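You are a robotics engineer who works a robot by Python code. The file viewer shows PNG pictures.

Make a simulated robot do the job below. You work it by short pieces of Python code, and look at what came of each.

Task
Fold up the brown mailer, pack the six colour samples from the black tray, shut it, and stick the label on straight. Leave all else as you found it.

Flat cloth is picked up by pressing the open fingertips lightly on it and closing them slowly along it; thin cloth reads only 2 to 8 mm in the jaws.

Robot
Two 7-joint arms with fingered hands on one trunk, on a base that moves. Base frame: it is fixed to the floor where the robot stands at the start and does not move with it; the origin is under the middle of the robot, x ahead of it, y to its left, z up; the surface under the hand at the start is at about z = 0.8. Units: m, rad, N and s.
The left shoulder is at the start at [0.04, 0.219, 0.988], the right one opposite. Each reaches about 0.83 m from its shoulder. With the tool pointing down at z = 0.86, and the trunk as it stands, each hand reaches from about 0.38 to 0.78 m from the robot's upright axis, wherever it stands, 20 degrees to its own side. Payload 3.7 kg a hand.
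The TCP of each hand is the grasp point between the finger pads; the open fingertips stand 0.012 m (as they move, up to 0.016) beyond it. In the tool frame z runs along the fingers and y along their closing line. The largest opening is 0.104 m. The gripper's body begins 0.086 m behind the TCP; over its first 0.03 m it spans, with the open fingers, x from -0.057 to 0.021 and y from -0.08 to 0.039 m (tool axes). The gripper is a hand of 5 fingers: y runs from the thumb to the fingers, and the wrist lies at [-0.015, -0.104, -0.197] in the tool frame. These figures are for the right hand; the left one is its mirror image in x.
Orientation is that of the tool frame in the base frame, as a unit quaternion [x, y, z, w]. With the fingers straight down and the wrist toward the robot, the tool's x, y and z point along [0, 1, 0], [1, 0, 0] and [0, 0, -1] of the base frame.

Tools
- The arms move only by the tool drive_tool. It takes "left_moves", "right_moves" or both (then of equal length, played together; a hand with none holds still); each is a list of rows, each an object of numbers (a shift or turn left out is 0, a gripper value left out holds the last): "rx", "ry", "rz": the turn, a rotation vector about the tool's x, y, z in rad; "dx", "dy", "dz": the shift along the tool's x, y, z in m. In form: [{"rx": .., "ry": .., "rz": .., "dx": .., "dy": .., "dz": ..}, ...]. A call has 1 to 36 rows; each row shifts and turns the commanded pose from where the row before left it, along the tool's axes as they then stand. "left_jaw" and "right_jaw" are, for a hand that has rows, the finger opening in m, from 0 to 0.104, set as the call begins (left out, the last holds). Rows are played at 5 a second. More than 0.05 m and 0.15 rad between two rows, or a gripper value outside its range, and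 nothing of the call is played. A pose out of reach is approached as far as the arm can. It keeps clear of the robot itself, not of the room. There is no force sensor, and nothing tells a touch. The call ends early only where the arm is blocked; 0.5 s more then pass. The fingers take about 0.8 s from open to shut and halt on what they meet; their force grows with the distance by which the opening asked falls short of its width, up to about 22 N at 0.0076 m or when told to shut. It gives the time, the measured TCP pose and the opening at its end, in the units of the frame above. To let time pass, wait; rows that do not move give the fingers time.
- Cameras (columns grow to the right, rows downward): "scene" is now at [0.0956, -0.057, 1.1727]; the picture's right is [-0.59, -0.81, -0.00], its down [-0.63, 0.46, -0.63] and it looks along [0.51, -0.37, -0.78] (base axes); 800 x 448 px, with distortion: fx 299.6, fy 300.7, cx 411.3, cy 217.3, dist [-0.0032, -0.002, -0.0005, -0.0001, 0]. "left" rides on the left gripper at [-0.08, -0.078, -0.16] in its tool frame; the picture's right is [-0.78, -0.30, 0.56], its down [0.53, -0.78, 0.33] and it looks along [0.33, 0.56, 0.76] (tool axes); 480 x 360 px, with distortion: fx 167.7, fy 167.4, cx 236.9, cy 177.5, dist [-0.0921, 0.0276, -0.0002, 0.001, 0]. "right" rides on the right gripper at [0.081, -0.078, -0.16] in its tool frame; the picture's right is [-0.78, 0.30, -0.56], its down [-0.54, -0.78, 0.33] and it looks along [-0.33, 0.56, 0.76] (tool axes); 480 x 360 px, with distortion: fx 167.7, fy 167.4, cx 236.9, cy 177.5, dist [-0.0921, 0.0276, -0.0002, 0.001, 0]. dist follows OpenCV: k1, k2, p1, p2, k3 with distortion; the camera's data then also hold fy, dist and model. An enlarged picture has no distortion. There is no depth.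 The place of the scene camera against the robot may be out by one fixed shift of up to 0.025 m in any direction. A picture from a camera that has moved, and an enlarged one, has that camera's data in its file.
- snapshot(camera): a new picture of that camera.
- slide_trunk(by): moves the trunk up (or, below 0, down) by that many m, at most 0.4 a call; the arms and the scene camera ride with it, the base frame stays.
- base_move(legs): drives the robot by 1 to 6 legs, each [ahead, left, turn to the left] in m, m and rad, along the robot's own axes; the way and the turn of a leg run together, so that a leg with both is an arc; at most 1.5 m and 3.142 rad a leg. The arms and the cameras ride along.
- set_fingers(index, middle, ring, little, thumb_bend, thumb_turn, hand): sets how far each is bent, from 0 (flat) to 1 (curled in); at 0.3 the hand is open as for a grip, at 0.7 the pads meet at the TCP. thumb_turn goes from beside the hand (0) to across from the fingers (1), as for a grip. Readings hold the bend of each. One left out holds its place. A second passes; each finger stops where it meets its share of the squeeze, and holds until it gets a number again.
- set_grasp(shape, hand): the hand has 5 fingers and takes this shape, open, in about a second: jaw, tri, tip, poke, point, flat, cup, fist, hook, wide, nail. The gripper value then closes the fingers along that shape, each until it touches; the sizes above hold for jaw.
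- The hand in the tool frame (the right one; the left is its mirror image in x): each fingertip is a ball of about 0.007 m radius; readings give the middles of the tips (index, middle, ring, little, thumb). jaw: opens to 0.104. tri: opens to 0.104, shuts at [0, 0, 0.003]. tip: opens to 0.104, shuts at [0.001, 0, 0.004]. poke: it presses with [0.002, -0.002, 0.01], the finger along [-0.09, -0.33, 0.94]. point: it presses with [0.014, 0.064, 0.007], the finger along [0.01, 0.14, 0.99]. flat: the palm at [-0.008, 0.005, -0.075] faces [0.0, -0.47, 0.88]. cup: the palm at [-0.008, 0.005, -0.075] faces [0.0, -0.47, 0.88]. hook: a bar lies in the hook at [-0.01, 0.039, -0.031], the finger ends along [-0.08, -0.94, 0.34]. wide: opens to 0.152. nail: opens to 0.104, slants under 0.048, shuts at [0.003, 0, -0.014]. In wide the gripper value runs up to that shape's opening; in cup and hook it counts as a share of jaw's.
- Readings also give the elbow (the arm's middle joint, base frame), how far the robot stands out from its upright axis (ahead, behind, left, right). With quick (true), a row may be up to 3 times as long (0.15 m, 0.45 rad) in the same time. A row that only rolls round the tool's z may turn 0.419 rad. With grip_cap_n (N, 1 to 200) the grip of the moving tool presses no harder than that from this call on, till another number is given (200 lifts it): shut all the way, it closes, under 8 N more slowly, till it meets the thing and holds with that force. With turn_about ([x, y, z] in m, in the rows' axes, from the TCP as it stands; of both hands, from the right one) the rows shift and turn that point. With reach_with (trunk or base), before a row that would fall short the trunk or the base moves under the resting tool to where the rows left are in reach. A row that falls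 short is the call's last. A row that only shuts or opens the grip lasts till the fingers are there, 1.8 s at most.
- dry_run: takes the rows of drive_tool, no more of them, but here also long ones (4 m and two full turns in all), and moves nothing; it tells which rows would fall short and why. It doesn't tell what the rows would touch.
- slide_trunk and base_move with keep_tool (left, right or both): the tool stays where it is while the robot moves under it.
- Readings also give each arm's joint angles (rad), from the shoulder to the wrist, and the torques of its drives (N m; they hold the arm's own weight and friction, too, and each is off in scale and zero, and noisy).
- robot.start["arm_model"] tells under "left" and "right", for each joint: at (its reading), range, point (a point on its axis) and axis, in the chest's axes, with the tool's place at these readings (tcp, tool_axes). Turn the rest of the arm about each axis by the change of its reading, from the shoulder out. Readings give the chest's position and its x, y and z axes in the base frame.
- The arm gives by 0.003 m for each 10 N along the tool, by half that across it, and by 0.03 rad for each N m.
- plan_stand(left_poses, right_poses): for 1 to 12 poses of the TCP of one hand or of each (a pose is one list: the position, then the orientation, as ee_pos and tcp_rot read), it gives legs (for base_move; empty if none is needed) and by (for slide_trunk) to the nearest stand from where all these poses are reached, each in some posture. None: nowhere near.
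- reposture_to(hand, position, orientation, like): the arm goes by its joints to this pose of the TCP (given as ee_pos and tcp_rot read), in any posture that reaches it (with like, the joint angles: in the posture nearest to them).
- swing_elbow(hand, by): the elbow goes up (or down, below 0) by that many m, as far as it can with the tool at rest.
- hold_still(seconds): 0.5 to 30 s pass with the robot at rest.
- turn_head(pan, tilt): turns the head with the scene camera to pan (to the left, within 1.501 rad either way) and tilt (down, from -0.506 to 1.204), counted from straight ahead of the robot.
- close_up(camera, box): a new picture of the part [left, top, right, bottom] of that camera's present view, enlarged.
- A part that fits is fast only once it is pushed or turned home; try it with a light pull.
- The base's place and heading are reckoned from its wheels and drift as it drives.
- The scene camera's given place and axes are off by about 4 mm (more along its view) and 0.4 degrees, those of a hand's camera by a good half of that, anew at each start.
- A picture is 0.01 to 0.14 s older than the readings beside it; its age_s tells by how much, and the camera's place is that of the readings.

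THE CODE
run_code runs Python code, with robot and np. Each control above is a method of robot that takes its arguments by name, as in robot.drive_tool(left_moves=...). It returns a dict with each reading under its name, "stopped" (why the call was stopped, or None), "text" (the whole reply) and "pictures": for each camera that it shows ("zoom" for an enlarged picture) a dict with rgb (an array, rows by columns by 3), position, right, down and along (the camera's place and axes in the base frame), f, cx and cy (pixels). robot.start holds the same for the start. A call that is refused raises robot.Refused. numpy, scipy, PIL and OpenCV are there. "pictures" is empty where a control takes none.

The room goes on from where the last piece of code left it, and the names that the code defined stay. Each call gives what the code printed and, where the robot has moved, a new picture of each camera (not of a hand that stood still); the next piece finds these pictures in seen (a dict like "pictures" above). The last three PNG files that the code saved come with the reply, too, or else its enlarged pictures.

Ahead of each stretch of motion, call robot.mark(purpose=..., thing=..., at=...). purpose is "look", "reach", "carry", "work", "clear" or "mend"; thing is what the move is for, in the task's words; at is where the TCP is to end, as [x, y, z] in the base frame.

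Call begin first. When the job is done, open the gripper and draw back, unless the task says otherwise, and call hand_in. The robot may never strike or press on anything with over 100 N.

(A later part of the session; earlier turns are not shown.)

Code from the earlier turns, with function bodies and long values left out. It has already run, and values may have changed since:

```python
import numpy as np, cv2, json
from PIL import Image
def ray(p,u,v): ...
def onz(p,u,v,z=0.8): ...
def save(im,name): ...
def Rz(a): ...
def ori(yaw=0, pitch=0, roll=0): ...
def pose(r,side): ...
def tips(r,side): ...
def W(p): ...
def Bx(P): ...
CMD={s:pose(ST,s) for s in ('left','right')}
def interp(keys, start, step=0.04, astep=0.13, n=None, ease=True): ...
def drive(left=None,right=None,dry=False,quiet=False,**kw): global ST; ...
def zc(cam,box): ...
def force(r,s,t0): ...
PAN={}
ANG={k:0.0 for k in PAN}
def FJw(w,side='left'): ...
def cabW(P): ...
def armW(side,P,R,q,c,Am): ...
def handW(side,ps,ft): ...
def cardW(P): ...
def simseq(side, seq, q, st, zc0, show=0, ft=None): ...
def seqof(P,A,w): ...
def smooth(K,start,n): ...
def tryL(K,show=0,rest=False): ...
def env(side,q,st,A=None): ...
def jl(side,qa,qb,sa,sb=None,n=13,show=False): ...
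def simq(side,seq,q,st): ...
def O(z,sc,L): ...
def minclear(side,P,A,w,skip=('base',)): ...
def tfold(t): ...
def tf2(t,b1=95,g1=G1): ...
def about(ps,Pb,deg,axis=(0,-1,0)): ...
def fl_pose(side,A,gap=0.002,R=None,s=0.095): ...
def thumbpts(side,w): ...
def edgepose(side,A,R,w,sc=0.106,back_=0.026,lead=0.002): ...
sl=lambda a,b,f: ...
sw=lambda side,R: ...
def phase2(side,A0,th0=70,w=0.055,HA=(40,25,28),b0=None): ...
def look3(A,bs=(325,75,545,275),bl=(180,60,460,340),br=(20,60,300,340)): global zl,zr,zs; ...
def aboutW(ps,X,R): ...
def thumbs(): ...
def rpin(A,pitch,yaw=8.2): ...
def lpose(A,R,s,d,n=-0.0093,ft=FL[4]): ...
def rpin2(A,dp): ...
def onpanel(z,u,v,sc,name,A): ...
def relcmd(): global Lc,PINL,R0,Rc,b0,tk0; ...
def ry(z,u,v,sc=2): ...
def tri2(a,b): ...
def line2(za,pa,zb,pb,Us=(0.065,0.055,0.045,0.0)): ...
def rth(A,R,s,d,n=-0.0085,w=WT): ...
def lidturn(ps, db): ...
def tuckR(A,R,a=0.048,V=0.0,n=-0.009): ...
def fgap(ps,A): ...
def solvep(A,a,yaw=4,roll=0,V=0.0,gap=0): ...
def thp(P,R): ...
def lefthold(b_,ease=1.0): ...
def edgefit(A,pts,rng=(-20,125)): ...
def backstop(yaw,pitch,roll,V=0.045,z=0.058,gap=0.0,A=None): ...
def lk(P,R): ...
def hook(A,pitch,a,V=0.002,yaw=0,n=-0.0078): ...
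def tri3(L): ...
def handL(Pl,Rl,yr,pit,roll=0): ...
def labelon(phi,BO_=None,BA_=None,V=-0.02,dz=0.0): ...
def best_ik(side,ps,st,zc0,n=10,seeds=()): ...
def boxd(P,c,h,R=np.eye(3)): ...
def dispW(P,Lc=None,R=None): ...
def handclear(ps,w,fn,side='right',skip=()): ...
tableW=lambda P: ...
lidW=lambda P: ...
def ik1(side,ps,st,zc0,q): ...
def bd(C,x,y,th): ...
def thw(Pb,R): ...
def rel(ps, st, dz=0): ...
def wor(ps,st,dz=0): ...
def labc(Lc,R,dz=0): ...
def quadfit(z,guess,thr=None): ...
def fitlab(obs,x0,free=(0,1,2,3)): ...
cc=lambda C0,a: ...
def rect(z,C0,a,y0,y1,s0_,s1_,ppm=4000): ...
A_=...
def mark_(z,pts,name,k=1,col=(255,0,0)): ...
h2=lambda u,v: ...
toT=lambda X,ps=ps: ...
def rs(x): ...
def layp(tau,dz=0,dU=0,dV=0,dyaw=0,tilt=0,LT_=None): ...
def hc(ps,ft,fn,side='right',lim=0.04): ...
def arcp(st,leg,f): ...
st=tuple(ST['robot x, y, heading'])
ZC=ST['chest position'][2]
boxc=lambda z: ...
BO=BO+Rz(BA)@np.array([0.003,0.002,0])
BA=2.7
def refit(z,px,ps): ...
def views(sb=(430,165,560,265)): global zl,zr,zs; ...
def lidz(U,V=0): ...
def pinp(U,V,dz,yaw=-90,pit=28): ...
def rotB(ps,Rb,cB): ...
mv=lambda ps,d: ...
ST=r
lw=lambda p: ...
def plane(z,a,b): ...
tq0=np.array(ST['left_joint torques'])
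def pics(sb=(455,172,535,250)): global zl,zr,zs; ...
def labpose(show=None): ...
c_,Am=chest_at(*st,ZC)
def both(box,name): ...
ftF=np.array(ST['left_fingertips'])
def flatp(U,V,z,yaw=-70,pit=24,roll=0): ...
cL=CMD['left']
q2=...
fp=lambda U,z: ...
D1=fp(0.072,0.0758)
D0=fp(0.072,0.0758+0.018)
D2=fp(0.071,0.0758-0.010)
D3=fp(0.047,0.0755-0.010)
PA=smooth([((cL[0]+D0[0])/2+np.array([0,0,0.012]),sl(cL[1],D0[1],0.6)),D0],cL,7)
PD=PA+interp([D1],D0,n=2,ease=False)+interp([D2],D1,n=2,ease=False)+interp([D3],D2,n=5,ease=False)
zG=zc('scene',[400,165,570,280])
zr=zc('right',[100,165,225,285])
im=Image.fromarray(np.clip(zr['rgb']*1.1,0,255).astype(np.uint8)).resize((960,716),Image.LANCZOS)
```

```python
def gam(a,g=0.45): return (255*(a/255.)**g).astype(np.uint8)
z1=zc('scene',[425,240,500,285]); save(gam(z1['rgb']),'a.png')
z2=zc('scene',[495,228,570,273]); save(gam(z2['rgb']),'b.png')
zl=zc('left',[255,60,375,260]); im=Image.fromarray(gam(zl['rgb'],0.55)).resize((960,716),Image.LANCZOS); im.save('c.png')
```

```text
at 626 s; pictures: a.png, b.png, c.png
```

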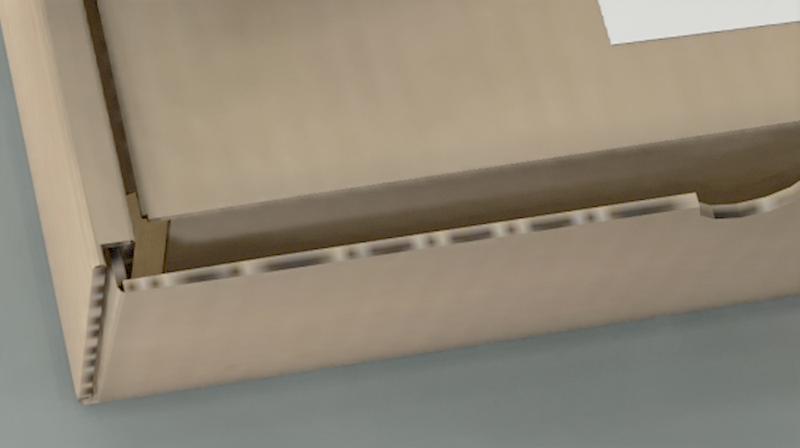

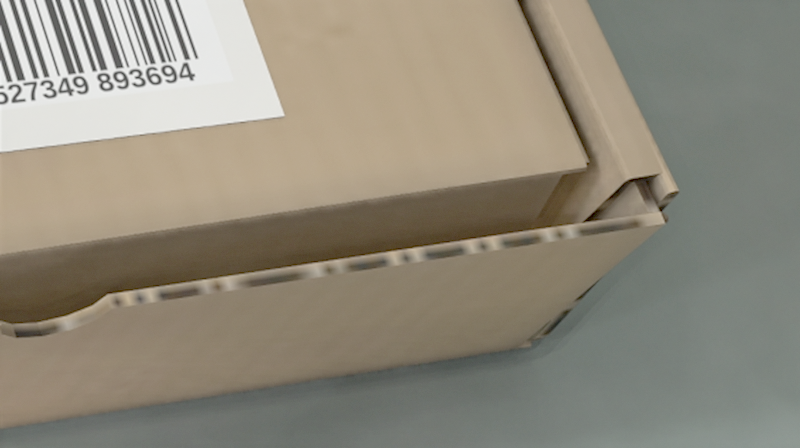

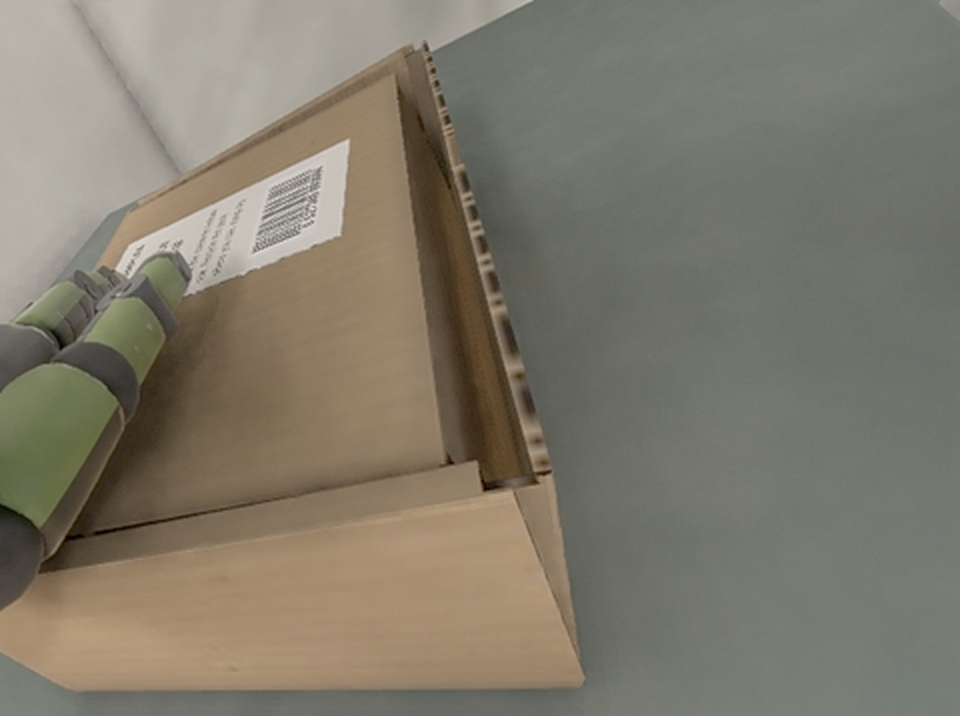

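```python
for k,v in PAN.items(): print(k,v)
print(ANG)
pp={'lidNL':((212,377),(243,38),(444,464)),'lidNR':((659,312),(396,462),(394,72)),'lidFR':((555,67),(779,438),None),'wallFR':((577,72),(791,455),None),'wallNR':((694,320),(388,485),(410,46)),'frontR':((690,333),(362,480),(427,43)),'frontL':((205,402),(208,10),(550,471)),'wallNL':((196,390),(219,10),(513,492)),'botNL':(None,(131,147),(583,684)),'botNR':(None,(236,696),None)}
M={}
for k,(a,b,c) in pp.items():
    L=[]
    if a: L.append(ray(zG,*a))
    if b: L.append(ray(zr,*h2(*b)))
    if c: L.append(ray(zl,*h2(*c)))
    if len(L)>1: X,e=tri3(L); M[k]=Bx(X); print(k,Bx(X),e)
    else: print(k,Bx(onz(zr,*h2(*b),0.8)))
```

```text
base (None, None, None, [(-0.079, -0.126), (0.079, -0.126), (0.079, 0.126), (-0.079, 0.126)])
F ('base', (-0.079, 0), (0, 1), [(-0.079, -0.123), (-0.1525, -0.123), (-0.1525, 0.123), (-0.079, 0.123)])
B ('base', (0.079, 0), (0, -1), [(0.079, -0.123), (0.1525, -0.123), (0.1525, 0.123), (0.079, 0.123)])
lid ('B', (0.1525, 0), (0, -1), [(0.1525, -0.115), (0.3065, -0.115), (0.3065, 0.115), (0.1525, 0.115)])
tuck ('lid', (0.3065, 0), (0, -1), [(0.3065, -0.11), (0.354, -0.11), (0.368, -0.104), (0.374, -0.09), (0.374, 0.09), (0.368, 0.104), (0.354, 0.11), (0.3065, 0.11)])
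FL ('F', (0, 0.123), (1, 0), [(-0.082, 0.123), (-0.082, 0.198), (-0.135, 0.198), (-0.148, 0.173), (-0.151, 0.123)])
BL ('B', (0, 0.123), (1, 0), [(0.082, 0.123), (0.082, 0.198), (0.134, 0.198), (0.147, 0.173), (0.15, 0.123)])
DL ('lid', (0, 0.115), (1, 0), [(0.1525, 0.115), (0.15437499999999998, 0.12566666666666668), (0.16, 0.13633333333333333), (0.169375, 0.14700000000000002), (0.1825, 0.15766666666666668), (0.199375, 0.16833333333333333), (0.22, 0.179), (0.277, 0.179), (0.299, 0.115)])
OL ('base', (0, 0.126), (1, 0), [(-0.079, 0.126), (-0.079, 0.2), (0.079, 0.2), (0.079, 0.126)])
TL ('OL', (0, 0.2), (1, 0), [(-0.0765, 0.2), (-0.0765, 0.207), (0.0765, 0.207), (0.0765, 0.2)])
IL ('TL', (0, 0.207), (1, 0), [(-0.0765, 0.207), (-0.074, 0.278), (0.074, 0.278), (0.0765, 0.207)])
FR ('F', (0, -0.123), (-1, 0), [(-0.082, -0.123), (-0.082, -0.198), (-0.135, -0.198), (-0.148, -0.173), (-0.151, -0.123)])
BR ('B', (0, -0.123), (-1, 0), [(0.082, -0.123), (0.082, -0.198), (0.134, -0.198), (0.147, -0.173), (0.15, -0.123)])
DR ('lid', (0, -0.115), (-1, 0), [(0.1525, -0.115), (0.15437499999999998, -0.12566666666666668), (0.16, -0.13633333333333333), (0.169375, -0.14700000000000002), (0.1825, -0.15766666666666668), (0.199375, -0.16833333333333333), (0.22, -0.179), (0.277, -0.179), (0.299, -0.115)])
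OR ('base', (0, -0.126), (-1, 0), [(-0.079, -0.126), (-0.079, -0.2), (0.079, -0.2), (0.079, -0.126)])
TR ('OR', (0, -0.2), (-1, 0), [(-0.0765, -0.2), (-0.0765, -0.207), (0.0765, -0.207), (0.0765, -0.2)])
IR ('TR', (0, -0.207), (-1, 0), [(-0.0765, -0.207), (-0.074, -0.278), (0.074, -0.278), (0.0765, -0.207)])
{'base': 0.0, 'F': np.float64(86.77011987136717), 'B': np.float64(89.56556358279926), 'lid': np.float64(90.43443641720074), 'tuck': 86, 'FL': np.float64(90.96669757050422), 'BL': np.float64(93.10682699597027), 'DL': 88, 'OL': 90, 'TL': 88, 'IL': 92, 'FR': 90, 'BR': 90, 'DR': 88, 'OR': 90, 'TR': 88, 'IR': 92, 'x': 0, 'y': 0, 'yaw': 0, 'tilt': 0, 'z': np.float64(0.0012838751334943185)}
lidNL [-0.0881  0.1101  0.0704] [np.float64(0.7), np.float64(1.2), np.float64(1.5)]
lidNR [-0.0807 -0.1195  0.0719] [np.float64(1.2), np.float64(1.5), np.float64(2.7)]
lidFR [ 0.0735 -0.1154  0.0767] [np.float64(1.0), np.float64(1.0)]
wallFR [ 0.0685 -0.1265  0.0786] [np.float64(0.3), np.float64(0.3)]
wallNR [-0.0889 -0.1321  0.0761] [np.float64(1.5), np.float64(1.1), np.float64(2.3)]
frontR [-0.0949 -0.1287  0.0746] [np.float64(1.4), np.float64(0.4), np.float64(1.4)]
frontL [-0.1028  0.1168  0.0741] [np.float64(0.5), np.float64(0.3), np.float64(0.2)]
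wallNL [-0.0974  0.1202  0.0745] [np.float64(1.5), np.float64(1.4), np.float64(0.3)]
botNL [-0.0975  0.1212  0.0016] [np.float64(0.5), np.float64(0.5)]
botNR [-0.0885 -0.1295  0.    ]
at 626 s; pictures: none, as the robot has not moved
```

```python
BO_prev,BA_prev=BO.copy(),BA
BO=BO+Rz(BA)@np.array([-0.0139,-0.002,0]); BA=BA+2.0
print(Bx(tips(ST,'left')).round(4))
F0_=np.array(FJw(0.0,'right'))
def stopp(U,V=0.015,z=0.05,yaw=40,pit=42):
    R=Rz(BA)@ori(yaw,pit,0); T=(F0_@ori(yaw,pit,0).T); i=np.argmax(T[:,0]); return (W((U-0.007,V,z))-R@F0_[i],R)
qR=np.array(ST['right_joint angles']); cR=CMD['right']
for yw,pt in [(40,42),(45,45),(35,40),(50,45),(45,35)]:
    S=stopp(-0.0835,yaw=yw,pit=pt); q2,e2,m2,pw2,seg2,rad2=armW('right',S[0],S[1],qR,c_,Am)
    Ca,ra,_=handW('left',pose(ST,'left'),ftF); Cb,rb,_=handW('right',S,F0_)
    print(yw,pt,'m%.2f e%.4f sw%.2f'%(m2,e2,np.linalg.norm(pw2[5]-pw2[1])),pw2[5].round(2),hc(S,F0_,lidW,lim=0.025),hc(S,F0_,lambda C:C[:,2]-0.8),'gap %.3f'%(np.linalg.norm(Ca[:,None]-Cb[None],axis=2)-ra[:,None]-rb[None]).min(),Bx(S[0]+F0_@S[1].T).round(3).tolist())
```

```text
[[ 0.0389  0.0052  0.0838]
 [ 0.0652  0.0011  0.0807]
 [ 0.0817  0.0168  0.08  ]
 [ 0.0943  0.0491  0.0761]
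 [-0.0009  0.0382  0.0935]]
40 42 m0.43 e0.0000 sw0.34 [ 0.13 -0.49  0.91] {'f0': 22, 'tip0': 23, 'f1': 7, 'tip1': 12, 'f2': 0, 'tip2': 3, 'f3': 0, 'tip3': 0} {'tip0': 30, 'tip1': 30, 'tip2': 33, 'th': 21, 'tip4': 20} gap 0.079 [[-0.113, 0.059, 0.037], [-0.102, 0.046, 0.037], [-0.093, 0.031, 0.04], [-0.09, 0.015, 0.05], [-0.119, 0.046, 0.028]]
45 45 m0.50 e0.0000 sw0.36 [ 0.14 -0.51  0.9 ] {'f1': 10, 'tip1': 14, 'f2': 2, 'tip2': 4, 'f3': 0, 'tip3': 0} {'tip0': 30, 'tip1': 30, 'tip2': 33, 'th': 20, 'tip4': 20} gap 0.081 [[-0.117, 0.057, 0.037], [-0.104, 0.045, 0.037], [-0.094, 0.031, 0.04], [-0.09, 0.015, 0.05], [-0.121, 0.044, 0.028]]
35 40 m0.38 e0.0000 sw0.33 [ 0.12 -0.48  0.92] {'f0': 18, 'tip0': 20, 'f1': 3, 'tip1': 10, 'f2': -1, 'tip2': 2, 'f3': -1, 'tip3': 0} {'tip0': 29, 'tip1': 29, 'tip2': 32, 'th': 22, 'tip4': 20} gap 0.077 [[-0.11, 0.06, 0.036], [-0.1, 0.046, 0.036], [-0.092, 0.031, 0.039], [-0.09, 0.015, 0.05], [-0.117, 0.048, 0.028]]
50 45 m0.54 e0.0000 sw0.37 [ 0.15 -0.52  0.9 ] {'f1': 13, 'tip1': 17, 'f2': 3, 'tip2': 6, 'f3': 0, 'tip3': 1} {'tip0': 30, 'tip1': 30, 'tip2': 33, 'th': 20, 'tip4': 20} gap 0.082 [[-0.12, 0.054, 0.037], [-0.107, 0.044, 0.037], [-0.096, 0.03, 0.04], [-0.091, 0.015, 0.05], [-0.123, 0.042, 0.028]]
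45 35 m0.38 e0.0000 sw0.33 [ 0.14 -0.5   0.94] {'f1': 8, 'tip1': 16, 'f2': 1, 'tip2': 6, 'f3': -1, 'tip3': 0} {'f0': 40, 'tip0': 29, 'tip1': 29, 'tip2': 32, 'th': 23, 'tip4': 20} gap 0.078 [[-0.118, 0.055, 0.036], [-0.106, 0.043, 0.036], [-0.096, 0.03, 0.039], [-0.09, 0.015, 0.05], [-0.123, 0.042, 0.028]]
at 626 s; pictures: none, as the robot has not moved
```

```python
S0=stopp(-0.0835-0.022,z=0.058,yaw=45,pit=45); S1=stopp(-0.0835+0.006,z=0.055,yaw=45,pit=45)
print(Bx(cR[0]),Bx(S0[0]))
Sm=(W((-0.135,-0.07,0.135)),sl(cR[1],S0[1],0.55))
PS=smooth([Sm,S0],cR,9)+interp([S1],S0,n=4,ease=False)
q2=qR
for i,b in enumerate(PS):
    q2,e2,m2,pw2,seg2,rad2=armW('right',b[0],b[1],q2,c_,Am); w=max(0,0.104-0.026*i)
    print('m%.2f sw%.2f cab%.2f'%(m2,np.linalg.norm(pw2[5]-pw2[1]),(cabW(seg2)-rad2).min()),pw2[3].round(2),Bx(b[0]).round(3),hc(b,FJw(w,'right'),lidW,lim=0.03))
drive(right=PS,dry=True)
```

```text
[-0.068  -0.1957  0.215 ] [-0.1397  0.0472  0.0432]
m0.57 sw0.44 cab0.16 [-0.04 -0.74  1.17] [-0.078 -0.181  0.206] {}
m0.39 sw0.41 cab0.14 [-0.07 -0.73  1.15] [-0.097 -0.151  0.188] {}
m0.32 sw0.38 cab0.12 [-0.09 -0.72  1.14] [-0.114 -0.121  0.169] {}
m0.31 sw0.36 cab0.10 [-0.11 -0.72  1.13] [-0.128 -0.091  0.149] {}
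m0.35 sw0.34 cab0.09 [-0.11 -0.71  1.11] [-0.137 -0.06   0.128] {}
m0.40 sw0.33 cab0.09 [-0.12 -0.7   1.09] [-0.142 -0.03   0.105] {}
m0.40 sw0.33 cab0.09 [-0.12 -0.68  1.07] [-0.142  0.001  0.081] {'tip2': 29, 'tip3': 29}
m0.42 sw0.34 cab0.09 [-0.12 -0.67  1.04] [-0.141  0.032  0.056] {'f2': 25, 'tip2': 27, 'f3': 23, 'tip3': 23}
m0.44 sw0.35 cab0.08 [-0.11 -0.65  1.02] [-0.14   0.047  0.043] {'f2': 24, 'tip2': 26, 'f3': 22, 'tip3': 23}
m0.45 sw0.35 cab0.09 [-0.11 -0.65  1.02] [-0.133  0.047  0.042] {'f1': 25, 'tip1': 29, 'f2': 17, 'tip2': 19, 'f3': 15, 'tip3': 16}
m0.47 sw0.35 cab0.10 [-0.1  -0.65  1.02] [-0.126  0.047  0.042] {'f1': 18, 'tip1': 22, 'f2': 10, 'tip2': 12, 'f3': 8, 'tip3': 8}
m0.48 sw0.36 cab0.10 [-0.1  -0.66  1.02] [-0.119  0.047  0.041] {'f0': 27, 'tip0': 28, 'f1': 11, 'tip1': 15, 'f2': 3, 'tip2': 5, 'f3': 1, 'tip3': 1}
m0.49 sw0.36 cab0.11 [-0.09 -0.66  1.01] [-0.112  0.047  0.04 ] {'f0': 20, 'tip0': 21, 'f1': 4, 'tip1': 8, 'f2': -4, 'tip2': -2, 'f3': -6, 'tip3': -6, 'tip4': 24}
every row is in reach
right fingertips at the last pose, as now bent (base frame): [[0.293, -0.3, 0.879], [0.306, -0.31, 0.879], [0.318, -0.323, 0.882], [0.319, -0.344, 0.894], [0.243, -0.368, 0.796]]
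at 626 s; pictures: scene
```

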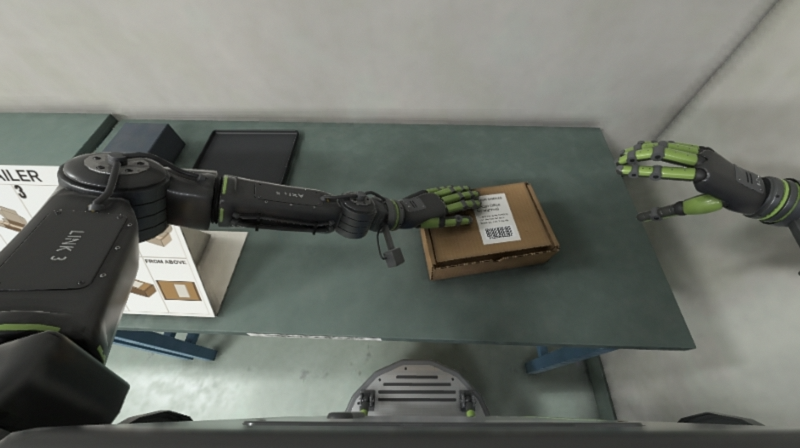

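```python
for yw,pt in [(58,48),(62,50)]:
    S0=stopp(-0.0835-0.02,V=0.01,z=0.058,yaw=yw,pit=pt); S1=stopp(-0.0835+0.006,V=0.01,z=0.055,yaw=yw,pit=pt)
    Sm=(W((-0.125,-0.065,0.135)),sl(cR[1],S0[1],0.55))
    PS=smooth([Sm,S0],cR,9)+interp([S1],S0,n=4,ease=False); q2=qR; print(yw,pt)
    for i,b in enumerate(PS):
        q2,e2,m2,pw2,seg2,rad2=armW('right',b[0],b[1],q2,c_,Am); w=max(0,0.104-0.026*i)
        if i%2==0: print('  m%.2f sw%.2f cab%.2f'%(m2,np.linalg.norm(pw2[5]-pw2[1]),(cabW(seg2)-rad2).min()),pw2[3].round(2),Bx(b[0]).round(3),hc(b,FJw(w,'right'),lidW,lim=0.03),hc(b,FJw(w,'right'),lambda C:C[:,2]-0.8,lim=0.035))
```

```text
58 48
  m0.67 sw0.44 cab0.16 [-0.04 -0.74  1.17] [-0.076 -0.18   0.207] {} {}
  m0.49 sw0.40 cab0.15 [-0.06 -0.73  1.15] [-0.104 -0.119  0.172] {} {}
  m0.54 sw0.37 cab0.13 [-0.07 -0.72  1.12] [-0.126 -0.061  0.132] {} {}
  m0.53 sw0.37 cab0.13 [-0.08 -0.7   1.07] [-0.138 -0.005  0.083] {'f2': 29, 'tip2': 24, 'tip3': 22} {}
  m0.59 sw0.38 cab0.13 [-0.08 -0.68  1.03] [-0.144  0.036  0.043] {'f2': 26, 'tip2': 28, 'f3': 20, 'tip3': 20} {'th': 28, 'tip4': 28}
  m0.61 sw0.39 cab0.14 [-0.07 -0.67  1.03] [-0.131  0.036  0.042] {'f1': 24, 'tip1': 27, 'f2': 13, 'tip2': 15, 'f3': 7, 'tip3': 7} {'th': 26, 'tip4': 26}
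  m0.64 sw0.40 cab0.15 [-0.06 -0.67  1.02] [-0.118  0.036  0.04 ] {'palm': 27, 'f0': 29, 'tip0': 29, 'f1': 11, 'tip1': 14, 'f2': 0, 'tip2': 2, 'f3': -6, 'tip3': -6, 'tip4': 29} {'th': 25, 'tip4': 25}
62 50
  m0.69 sw0.44 cab0.16 [-0.04 -0.74  1.17] [-0.076 -0.18   0.207] {} {}
  m0.56 sw0.40 cab0.15 [-0.06 -0.73  1.15] [-0.104 -0.12   0.172] {} {}
  m0.57 sw0.38 cab0.14 [-0.07 -0.72  1.12] [-0.126 -0.061  0.132] {} {}
  m0.58 sw0.38 cab0.14 [-0.07 -0.7   1.07] [-0.139 -0.006  0.083] {'f2': 30, 'tip2': 24, 'f3': 30, 'tip3': 22} {}
  m0.65 sw0.40 cab0.13 [-0.07 -0.67  1.03] [-0.145  0.034  0.044] {'f2': 27, 'tip2': 28, 'f3': 20, 'tip3': 20} {'th': 27, 'tip4': 28}
  m0.68 sw0.40 cab0.14 [-0.06 -0.67  1.02] [-0.132  0.034  0.042] {'f1': 26, 'tip1': 29, 'f2': 14, 'tip2': 15, 'f3': 7, 'tip3': 7} {'th': 26, 'tip4': 26}
  m0.71 sw0.41 cab0.15 [-0.05 -0.67  1.02] [-0.119  0.034  0.041] {'palm': 25, 'f1': 13, 'tip1': 16, 'f2': 1, 'tip2': 2, 'f3': -6, 'tip3': -6, 'tip4': 30} {'th': 24, 'tip4': 25}
at 626 s; pictures: none, as the robot has not moved
```

```python
yw,pt=54,46
S0=stopp(-0.0835-0.02,V=0.012,z=0.054,yaw=yw,pit=pt); S1=stopp(-0.0835+0.007,V=0.012,z=0.051,yaw=yw,pit=pt)
Sm=(W((-0.125,-0.065,0.135)),sl(cR[1],S0[1],0.55))
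PS=smooth([Sm,S0],cR,9)+interp([S1],S0,n=4,ease=False)
robot.mark(purpose='mend',thing='brown mailer',at=[float(x) for x in S1[0]])
r=drive(right=PS,right_jaw=0.0,grip_cap_n=200)
tqR0=np.array(ST['right_joint torques'])
if not r['stopped']:
    D4=mv(CMD['left'],(-0.011,0,-0.003))
    robot.mark(purpose='mend',thing='brown mailer',at=[float(x) for x in D4[0]])
    r=drive(left=interp([D4],CMD['left'],n=4,ease=False))
print(force(ST,'left',tq0),force(ST,'right',tqR0),Bx(tips(ST,'right')))
zG=zc('scene',[400,170,580,295]); save(zG['rgb'],'a.png')
zl=zc('left',[255,60,375,260]); im=Image.fromarray(gam(zl['rgb'],0.55)).resize((960,716),Image.LANCZOS); im.save('c.png')
```

```text
t 628.8
right tcp [-0.1185  0.0405  0.0384] meas-cmd mm [-3.3  0.8  2.2] rot [-0.002 -0.01   0.001] w 0.0538 elbow [-0.475 -0.255  0.219] q [-0.27  0.91 -0.5   1.94 -0.53  0.51  1.02]
   tips [[-0.0992, 0.0779, 0.0753], [-0.1012, 0.0452, 0.0469], [-0.0919, 0.0319, 0.0486], [-0.0855, 0.0206, 0.0605], [-0.1303, 0.0231, 0.0131]]
t 630.1
left tcp [0.0097 0.0841 0.025 ] meas-cmd mm [5.1 0.8 7.2] rot [-0.023 -0.018  0.015] w 0.0962 elbow [-0.044  0.511  0.314] q [ 1.22  0.51 -1.97  1.71 -0.11 -0.2   1.5 ]
   tips [[0.0298, 0.0065, 0.0846], [0.0551, 0.0022, 0.0814], [0.0733, 0.0177, 0.0801], [0.0864, 0.0503, 0.0788], [-0.0102, 0.0394, 0.0937]]
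[ -6.5   1.  -10.8] [2.2 1.7 3.8] [[-0.1021  0.0678  0.0556]
 [-0.1094  0.0335  0.033 ]
 [-0.0854  0.0371  0.0512]
 [-0.0831  0.0214  0.0586]
 [-0.1218  0.0387  0.0378]]
at 631 s; pictures: scene, right, left, a.png, c.png
```

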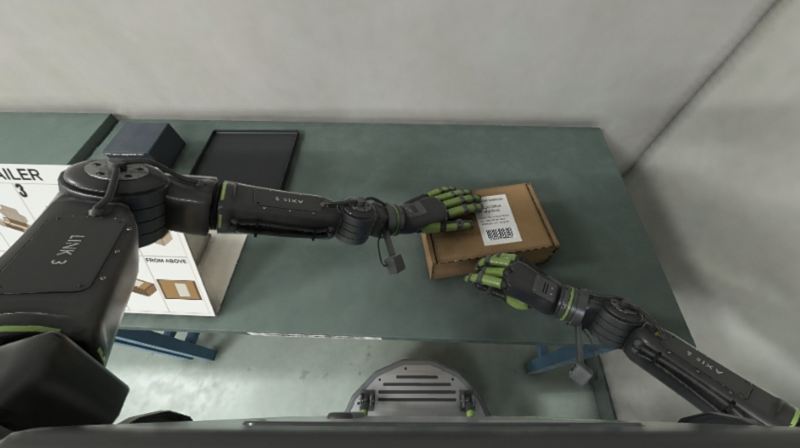

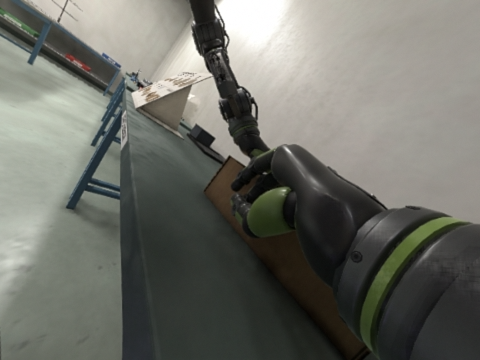

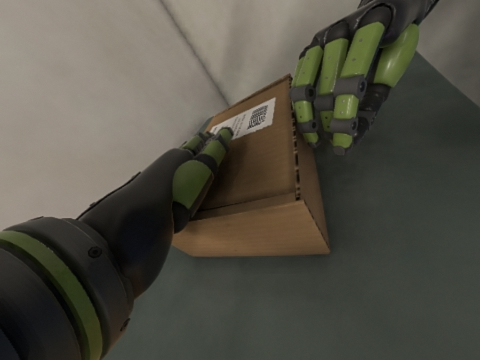

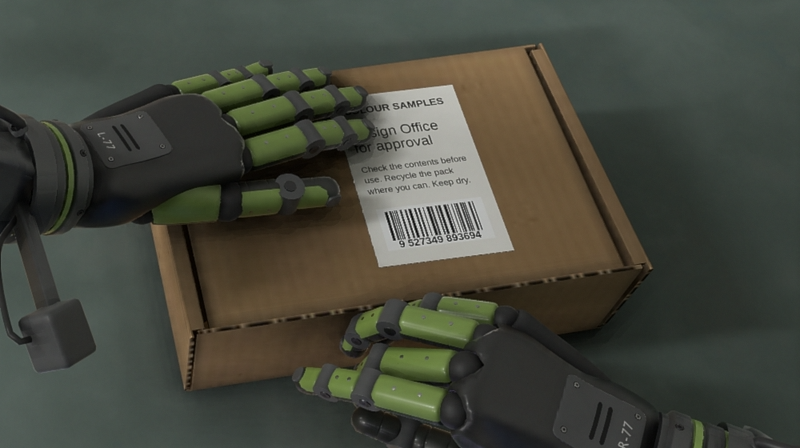

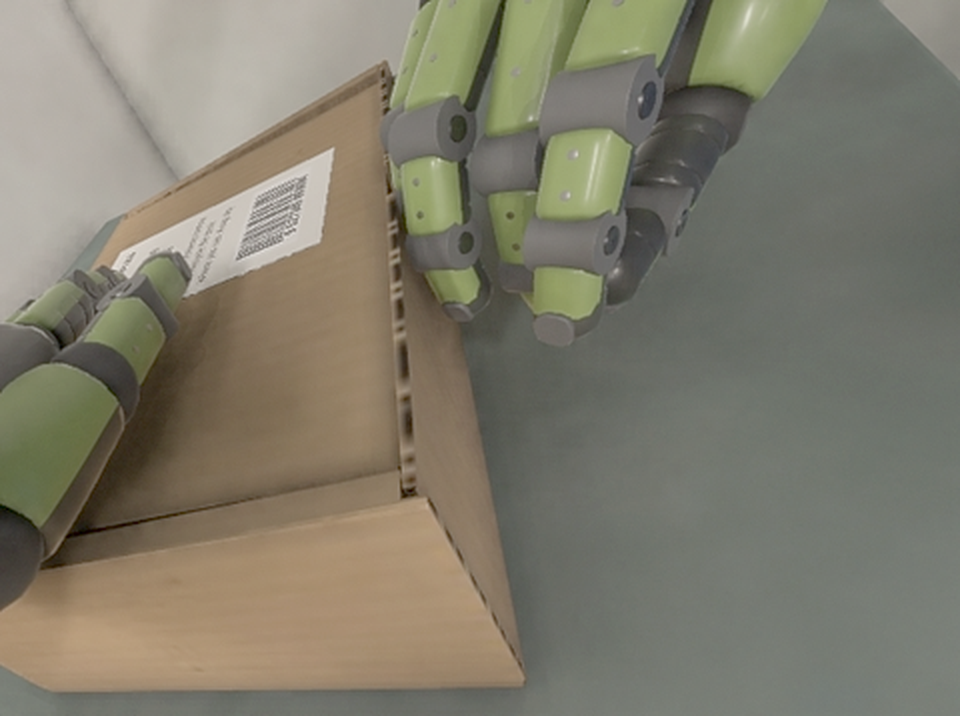

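```python
cL=CMD['left']; cR=CMD['right']
Lu=mv(cL,(0.004,0,0.012)); Lu2=mv(cL,(0.004,0.006,0.035)); Rb=mv(cR,(-0.012,0,0.002)); Rb2=mv(cR,(-0.024,-0.008,0.02))
LRr=(W((0.01,0.19,0.16)),Rz(BA)@ori(-62,40,0)); RRr=(W((-0.068,-0.196,0.215)),Rz(BA)@ori(56,48,0))
PL=interp([Lu],cL,n=3,ease=False)+smooth([Lu2,LRr],Lu,10)
PR=interp([Rb],cR,n=3,ease=False)+smooth([Rb2,(W((-0.125,-0.065,0.135)),sl(cR[1],RRr[1],0.5)),RRr],Rb,10)
q1=np.array(ST['right_joint angles']); q2=np.array(ST['left_joint angles'])
for i,(a,b) in enumerate(zip(PR,PL)):
    q1,e1,m1,pw1,seg1,rad1=armW('right',a[0],a[1],q1,c_,Am); q2,e2,m2,pw2,seg2,rad2=armW('left',b[0],b[1],q2,c_,Am)
    print(i,'R m%.2f cab%.2f'%(m1,(cabW(seg1)-rad1).min()),Bx(a[0]).round(3),min(hc(a,FJw(0.104 if i>7 else 0.02,'right'),lidW,lim=0.5).values()),'| L m%.2f card%.3f'%(m2,(cardW(seg2)-rad2).min()),min(hc(b,ftF,lidW,'left',0.5).values()))
robot.mark(purpose='clear',thing='brown mailer',at=[float(x) for x in RRr[0]])
r=drive(left=PL[:8],right=PR[:8],quiet=True)
if not r['stopped']: r=drive(left=PL[8:],right=PR[8:],right_jaw=0.104)
zH=zc('scene',[400,170,580,295]); save(zH['rgb'],'a.png')
zr=zc('right',[90,160,225,295]); im=Image.fromarray(zr['rgb']).resize((960,716),Image.LANCZOS); im.save('b.png')
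zl=zc('left',[245,115,395,265]); im=Image.fromarray(gam(zl['rgb'],0.7)).resize((960,716),Image.LANCZOS); im.save('c.png')
```

```text
0 R m0.59 cab0.13 [-0.119  0.04   0.037] -7 | L m0.55 card0.063 -13
1 R m0.58 cab0.13 [-0.123  0.04   0.038] -3 | L m0.55 card0.064 -9
2 R m0.57 cab0.12 [-0.127  0.04   0.038] 1 | L m0.54 card0.065 -6
3 R m0.51 cab0.12 [-0.137  0.034  0.052] 11 | L m0.53 card0.067 3
4 R m0.44 cab0.11 [-0.146  0.016  0.077] 27 | L m0.51 card0.071 22
5 R m0.43 cab0.11 [-0.144 -0.01   0.1  ] 39 | L m0.51 card0.075 40
6 R m0.46 cab0.12 [-0.135 -0.04   0.12 ] 51 | L m0.54 card0.077 58
7 R m0.51 cab0.13 [-0.122 -0.072  0.139] 56 | L m0.53 card0.079 74
8 R m0.50 cab0.14 [-0.11  -0.101  0.157] 51 | L m0.47 card0.085 88
9 R m0.52 cab0.15 [-0.098 -0.129  0.174] 63 | L m0.41 card0.090 103
10 R m0.57 cab0.16 [-0.086 -0.157  0.191] 86 | L m0.36 card0.098 118
11 R m0.69 cab0.16 [-0.074 -0.183  0.207] 113 | L m0.32 card0.104 134
12 R m0.81 cab0.16 [-0.068 -0.196  0.215] 128 | L m0.30 card0.108 142
t 634.9
left tcp [0.0082 0.1924 0.158 ] meas-cmd mm [-1.8  2.4 -2. ] rot [ 0.003 -0.004  0.003] w 0.0962 elbow [-0.145  0.656  0.325] q [ 1.01  1.07 -1.61  2.22 -0.56 -0.3   1.65]
   tips [[0.024, 0.1357, 0.2387], [0.0504, 0.1365, 0.2413], [0.064, 0.155, 0.2393], [0.0724, 0.1871, 0.2348], [-0.0214, 0.1608, 0.2304]]
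right tcp [-0.067  -0.1975  0.2148] meas-cmd mm [ 1.  -1.5 -0.2] rot [ 0.003  0.002 -0.003] w 0.0982 elbow [-0.446 -0.33   0.374] q [-0.43  1.46  0.07  1.61 -0.04  1.1   1.21]
   tips [[-0.0485, -0.1599, 0.256], [-0.0338, -0.1686, 0.2558], [-0.0216, -0.1796, 0.2589], [-0.0183, -0.2025, 0.2676], [-0.0894, -0.2304, 0.1697]]
at 635 s; pictures: scene, right, left, a.png, b.png, c.png
```

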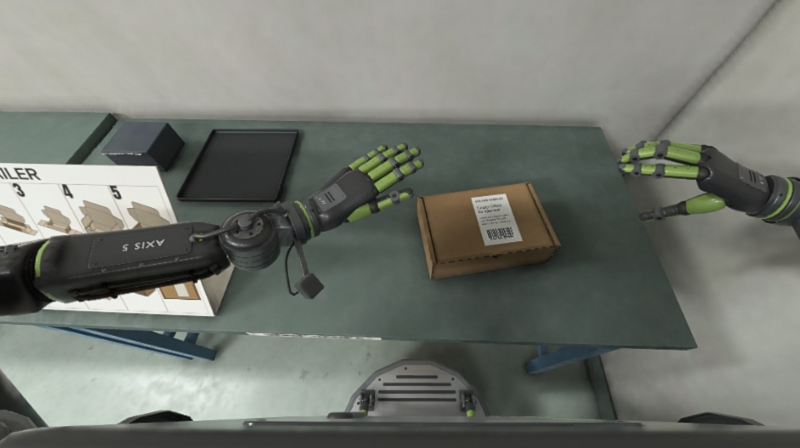

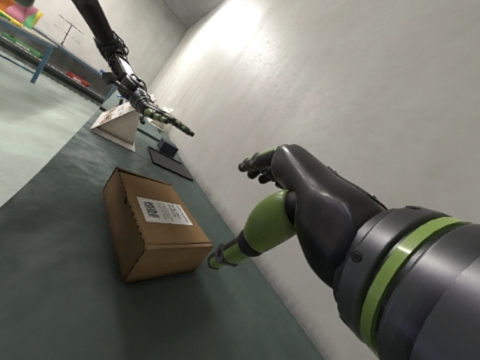

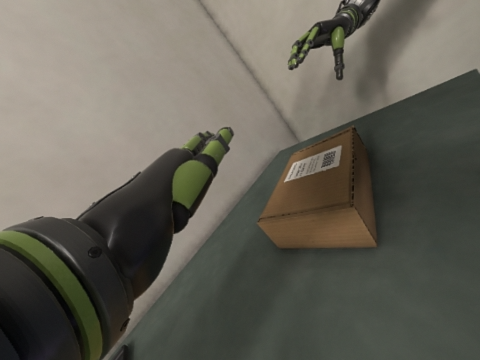

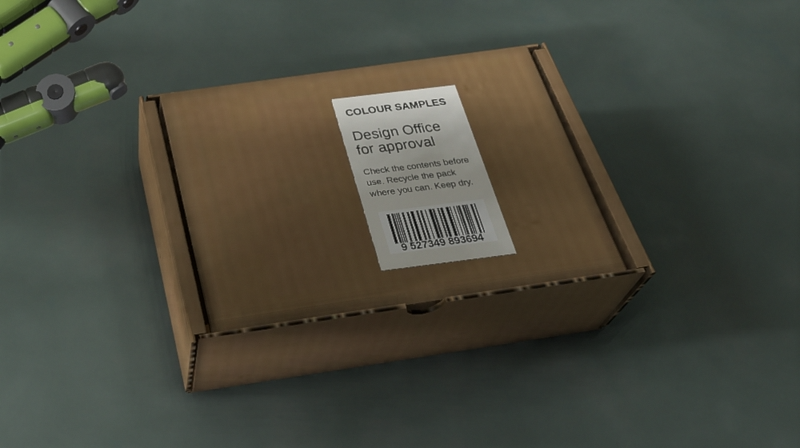

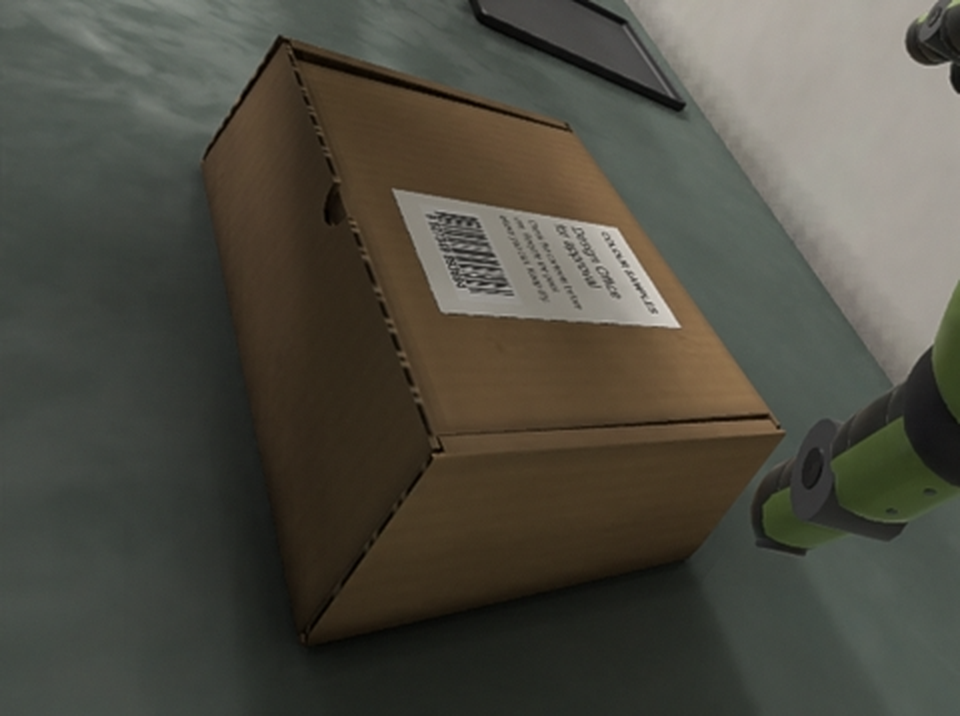

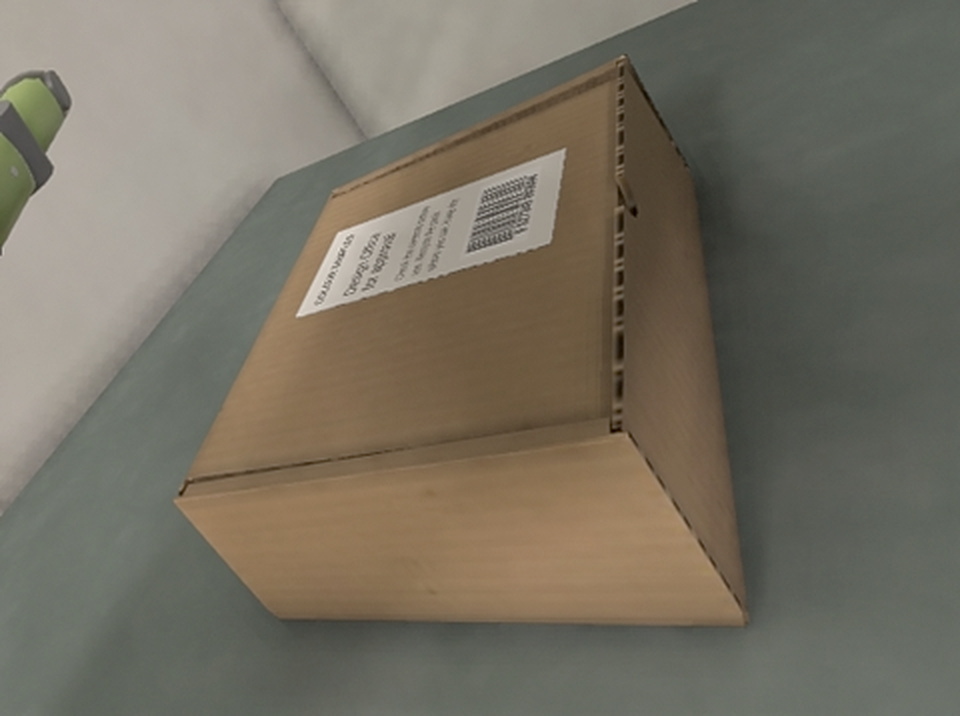

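```python
r=robot.hold_still(seconds=3); ST=r; print(r['clock'],r['left_gripper_width'],r['right_gripper_width'])
zH2=zc('scene',[400,170,580,295]); save(zH2['rgb'],'a.png')
ql=quadfit(zH2,[(516,254),(456,85),(332,99),(382,270)])
zz=0.8745
Lq=np.array([Bx(onz(zH2,*p,0.8745+0.002*s)) for p,s in zip(ql,(-1,1,1,-1))]); print(Lq.round(4))
Wq=np.array([Bx(onz(zH2,*p,0.877)) for p in [(655,270),(546,44),(139,97),(192,334)]]); print(Wq.round(4))
ang=lambda Q:np.mean([np.degrees(np.arctan2(*(Q[1]-Q[0])[[1,0]])),np.degrees(np.arctan2(*(Q[2]-Q[3])[[1,0]])),np.degrees(np.arctan2(*(Q[3]-Q[0])[[1,0]]))-90,np.degrees(np.arctan2(*(Q[2]-Q[1])[[1,0]]))-90])
print('label yaw',ang(Lq),'box yaw',ang(Wq),'offset',(Lq.mean(0)-Wq.mean(0))@Rz(ang(Wq)))
zT=zc('scene',[60,100,330,330]); save(zT['rgb'],'b.png')
zq=zc('right',[130,190,205,235]); im=Image.fromarray(zq['rgb']).resize((960,716),Image.LANCZOS); im.save('c.png')
```

```text
637.9 0.0962 0.0981
[[-0.0555 -0.0597  0.0725]
 [ 0.0587 -0.0619  0.0765]
 [ 0.0602  0.0148  0.0765]
 [-0.0539  0.0169  0.0725]]
[[-0.0795 -0.128   0.077 ]
 [ 0.0794 -0.1277  0.077 ]
 [ 0.0796  0.1281  0.077 ]
 [-0.0763  0.1267  0.077 ]]
label yaw -1.0990386583779415 box yaw -0.040278463121407954 offset [ 0.0016 -0.0223 -0.0025]
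at 638 s; pictures: scene, a.png, b.png, c.png
```

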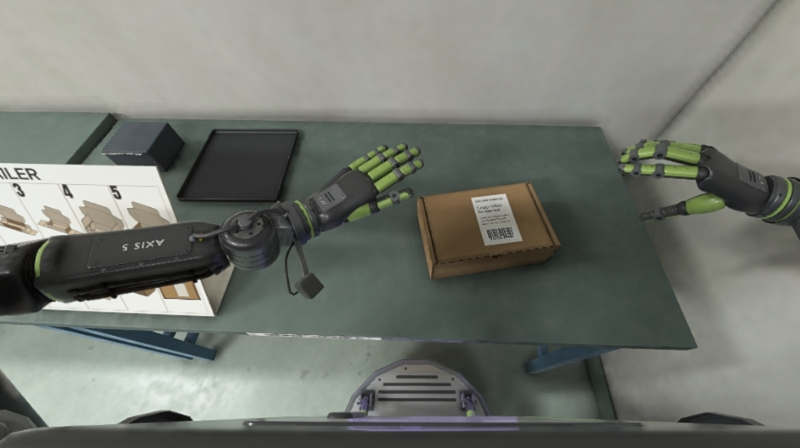

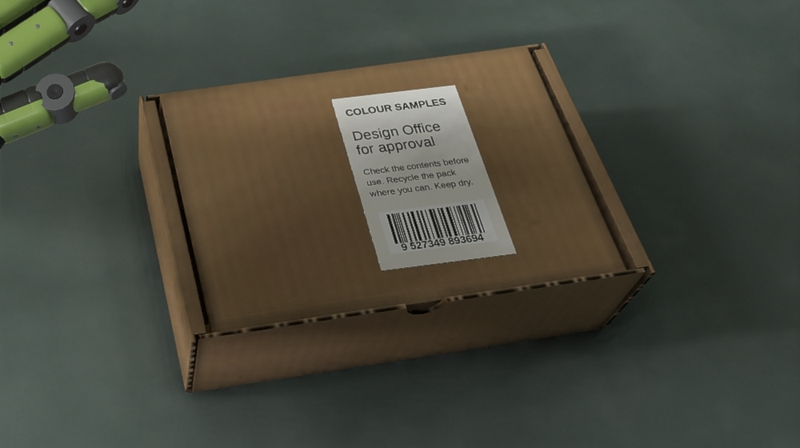

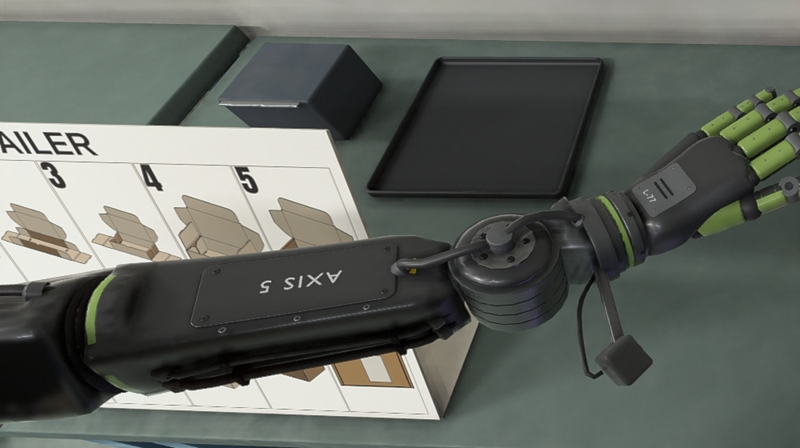

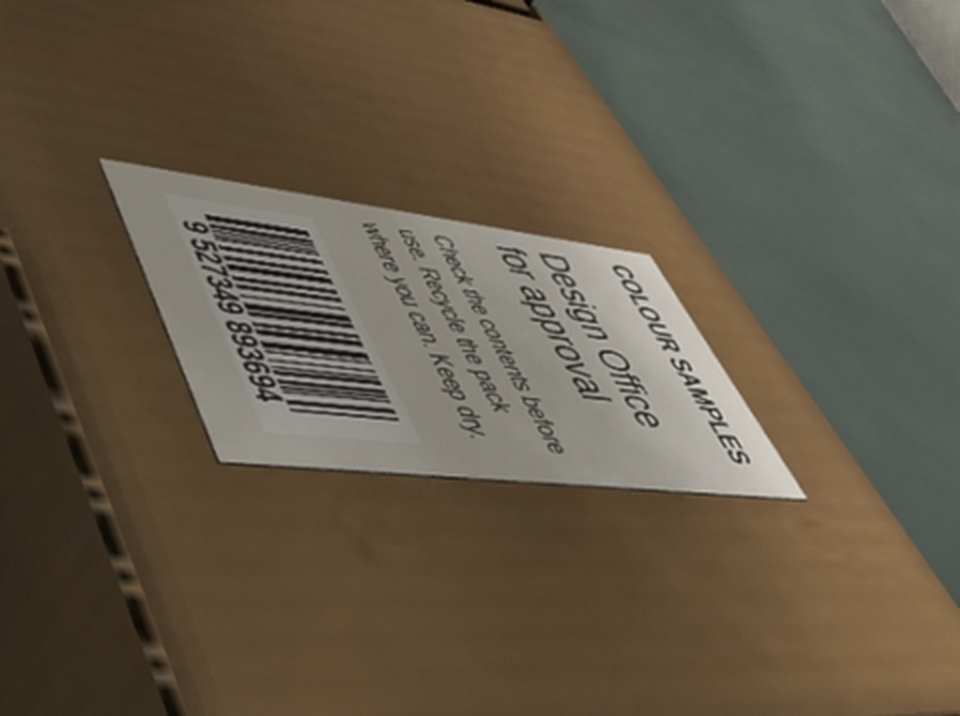

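Request:
hand_in()

```text
Handed in.
```

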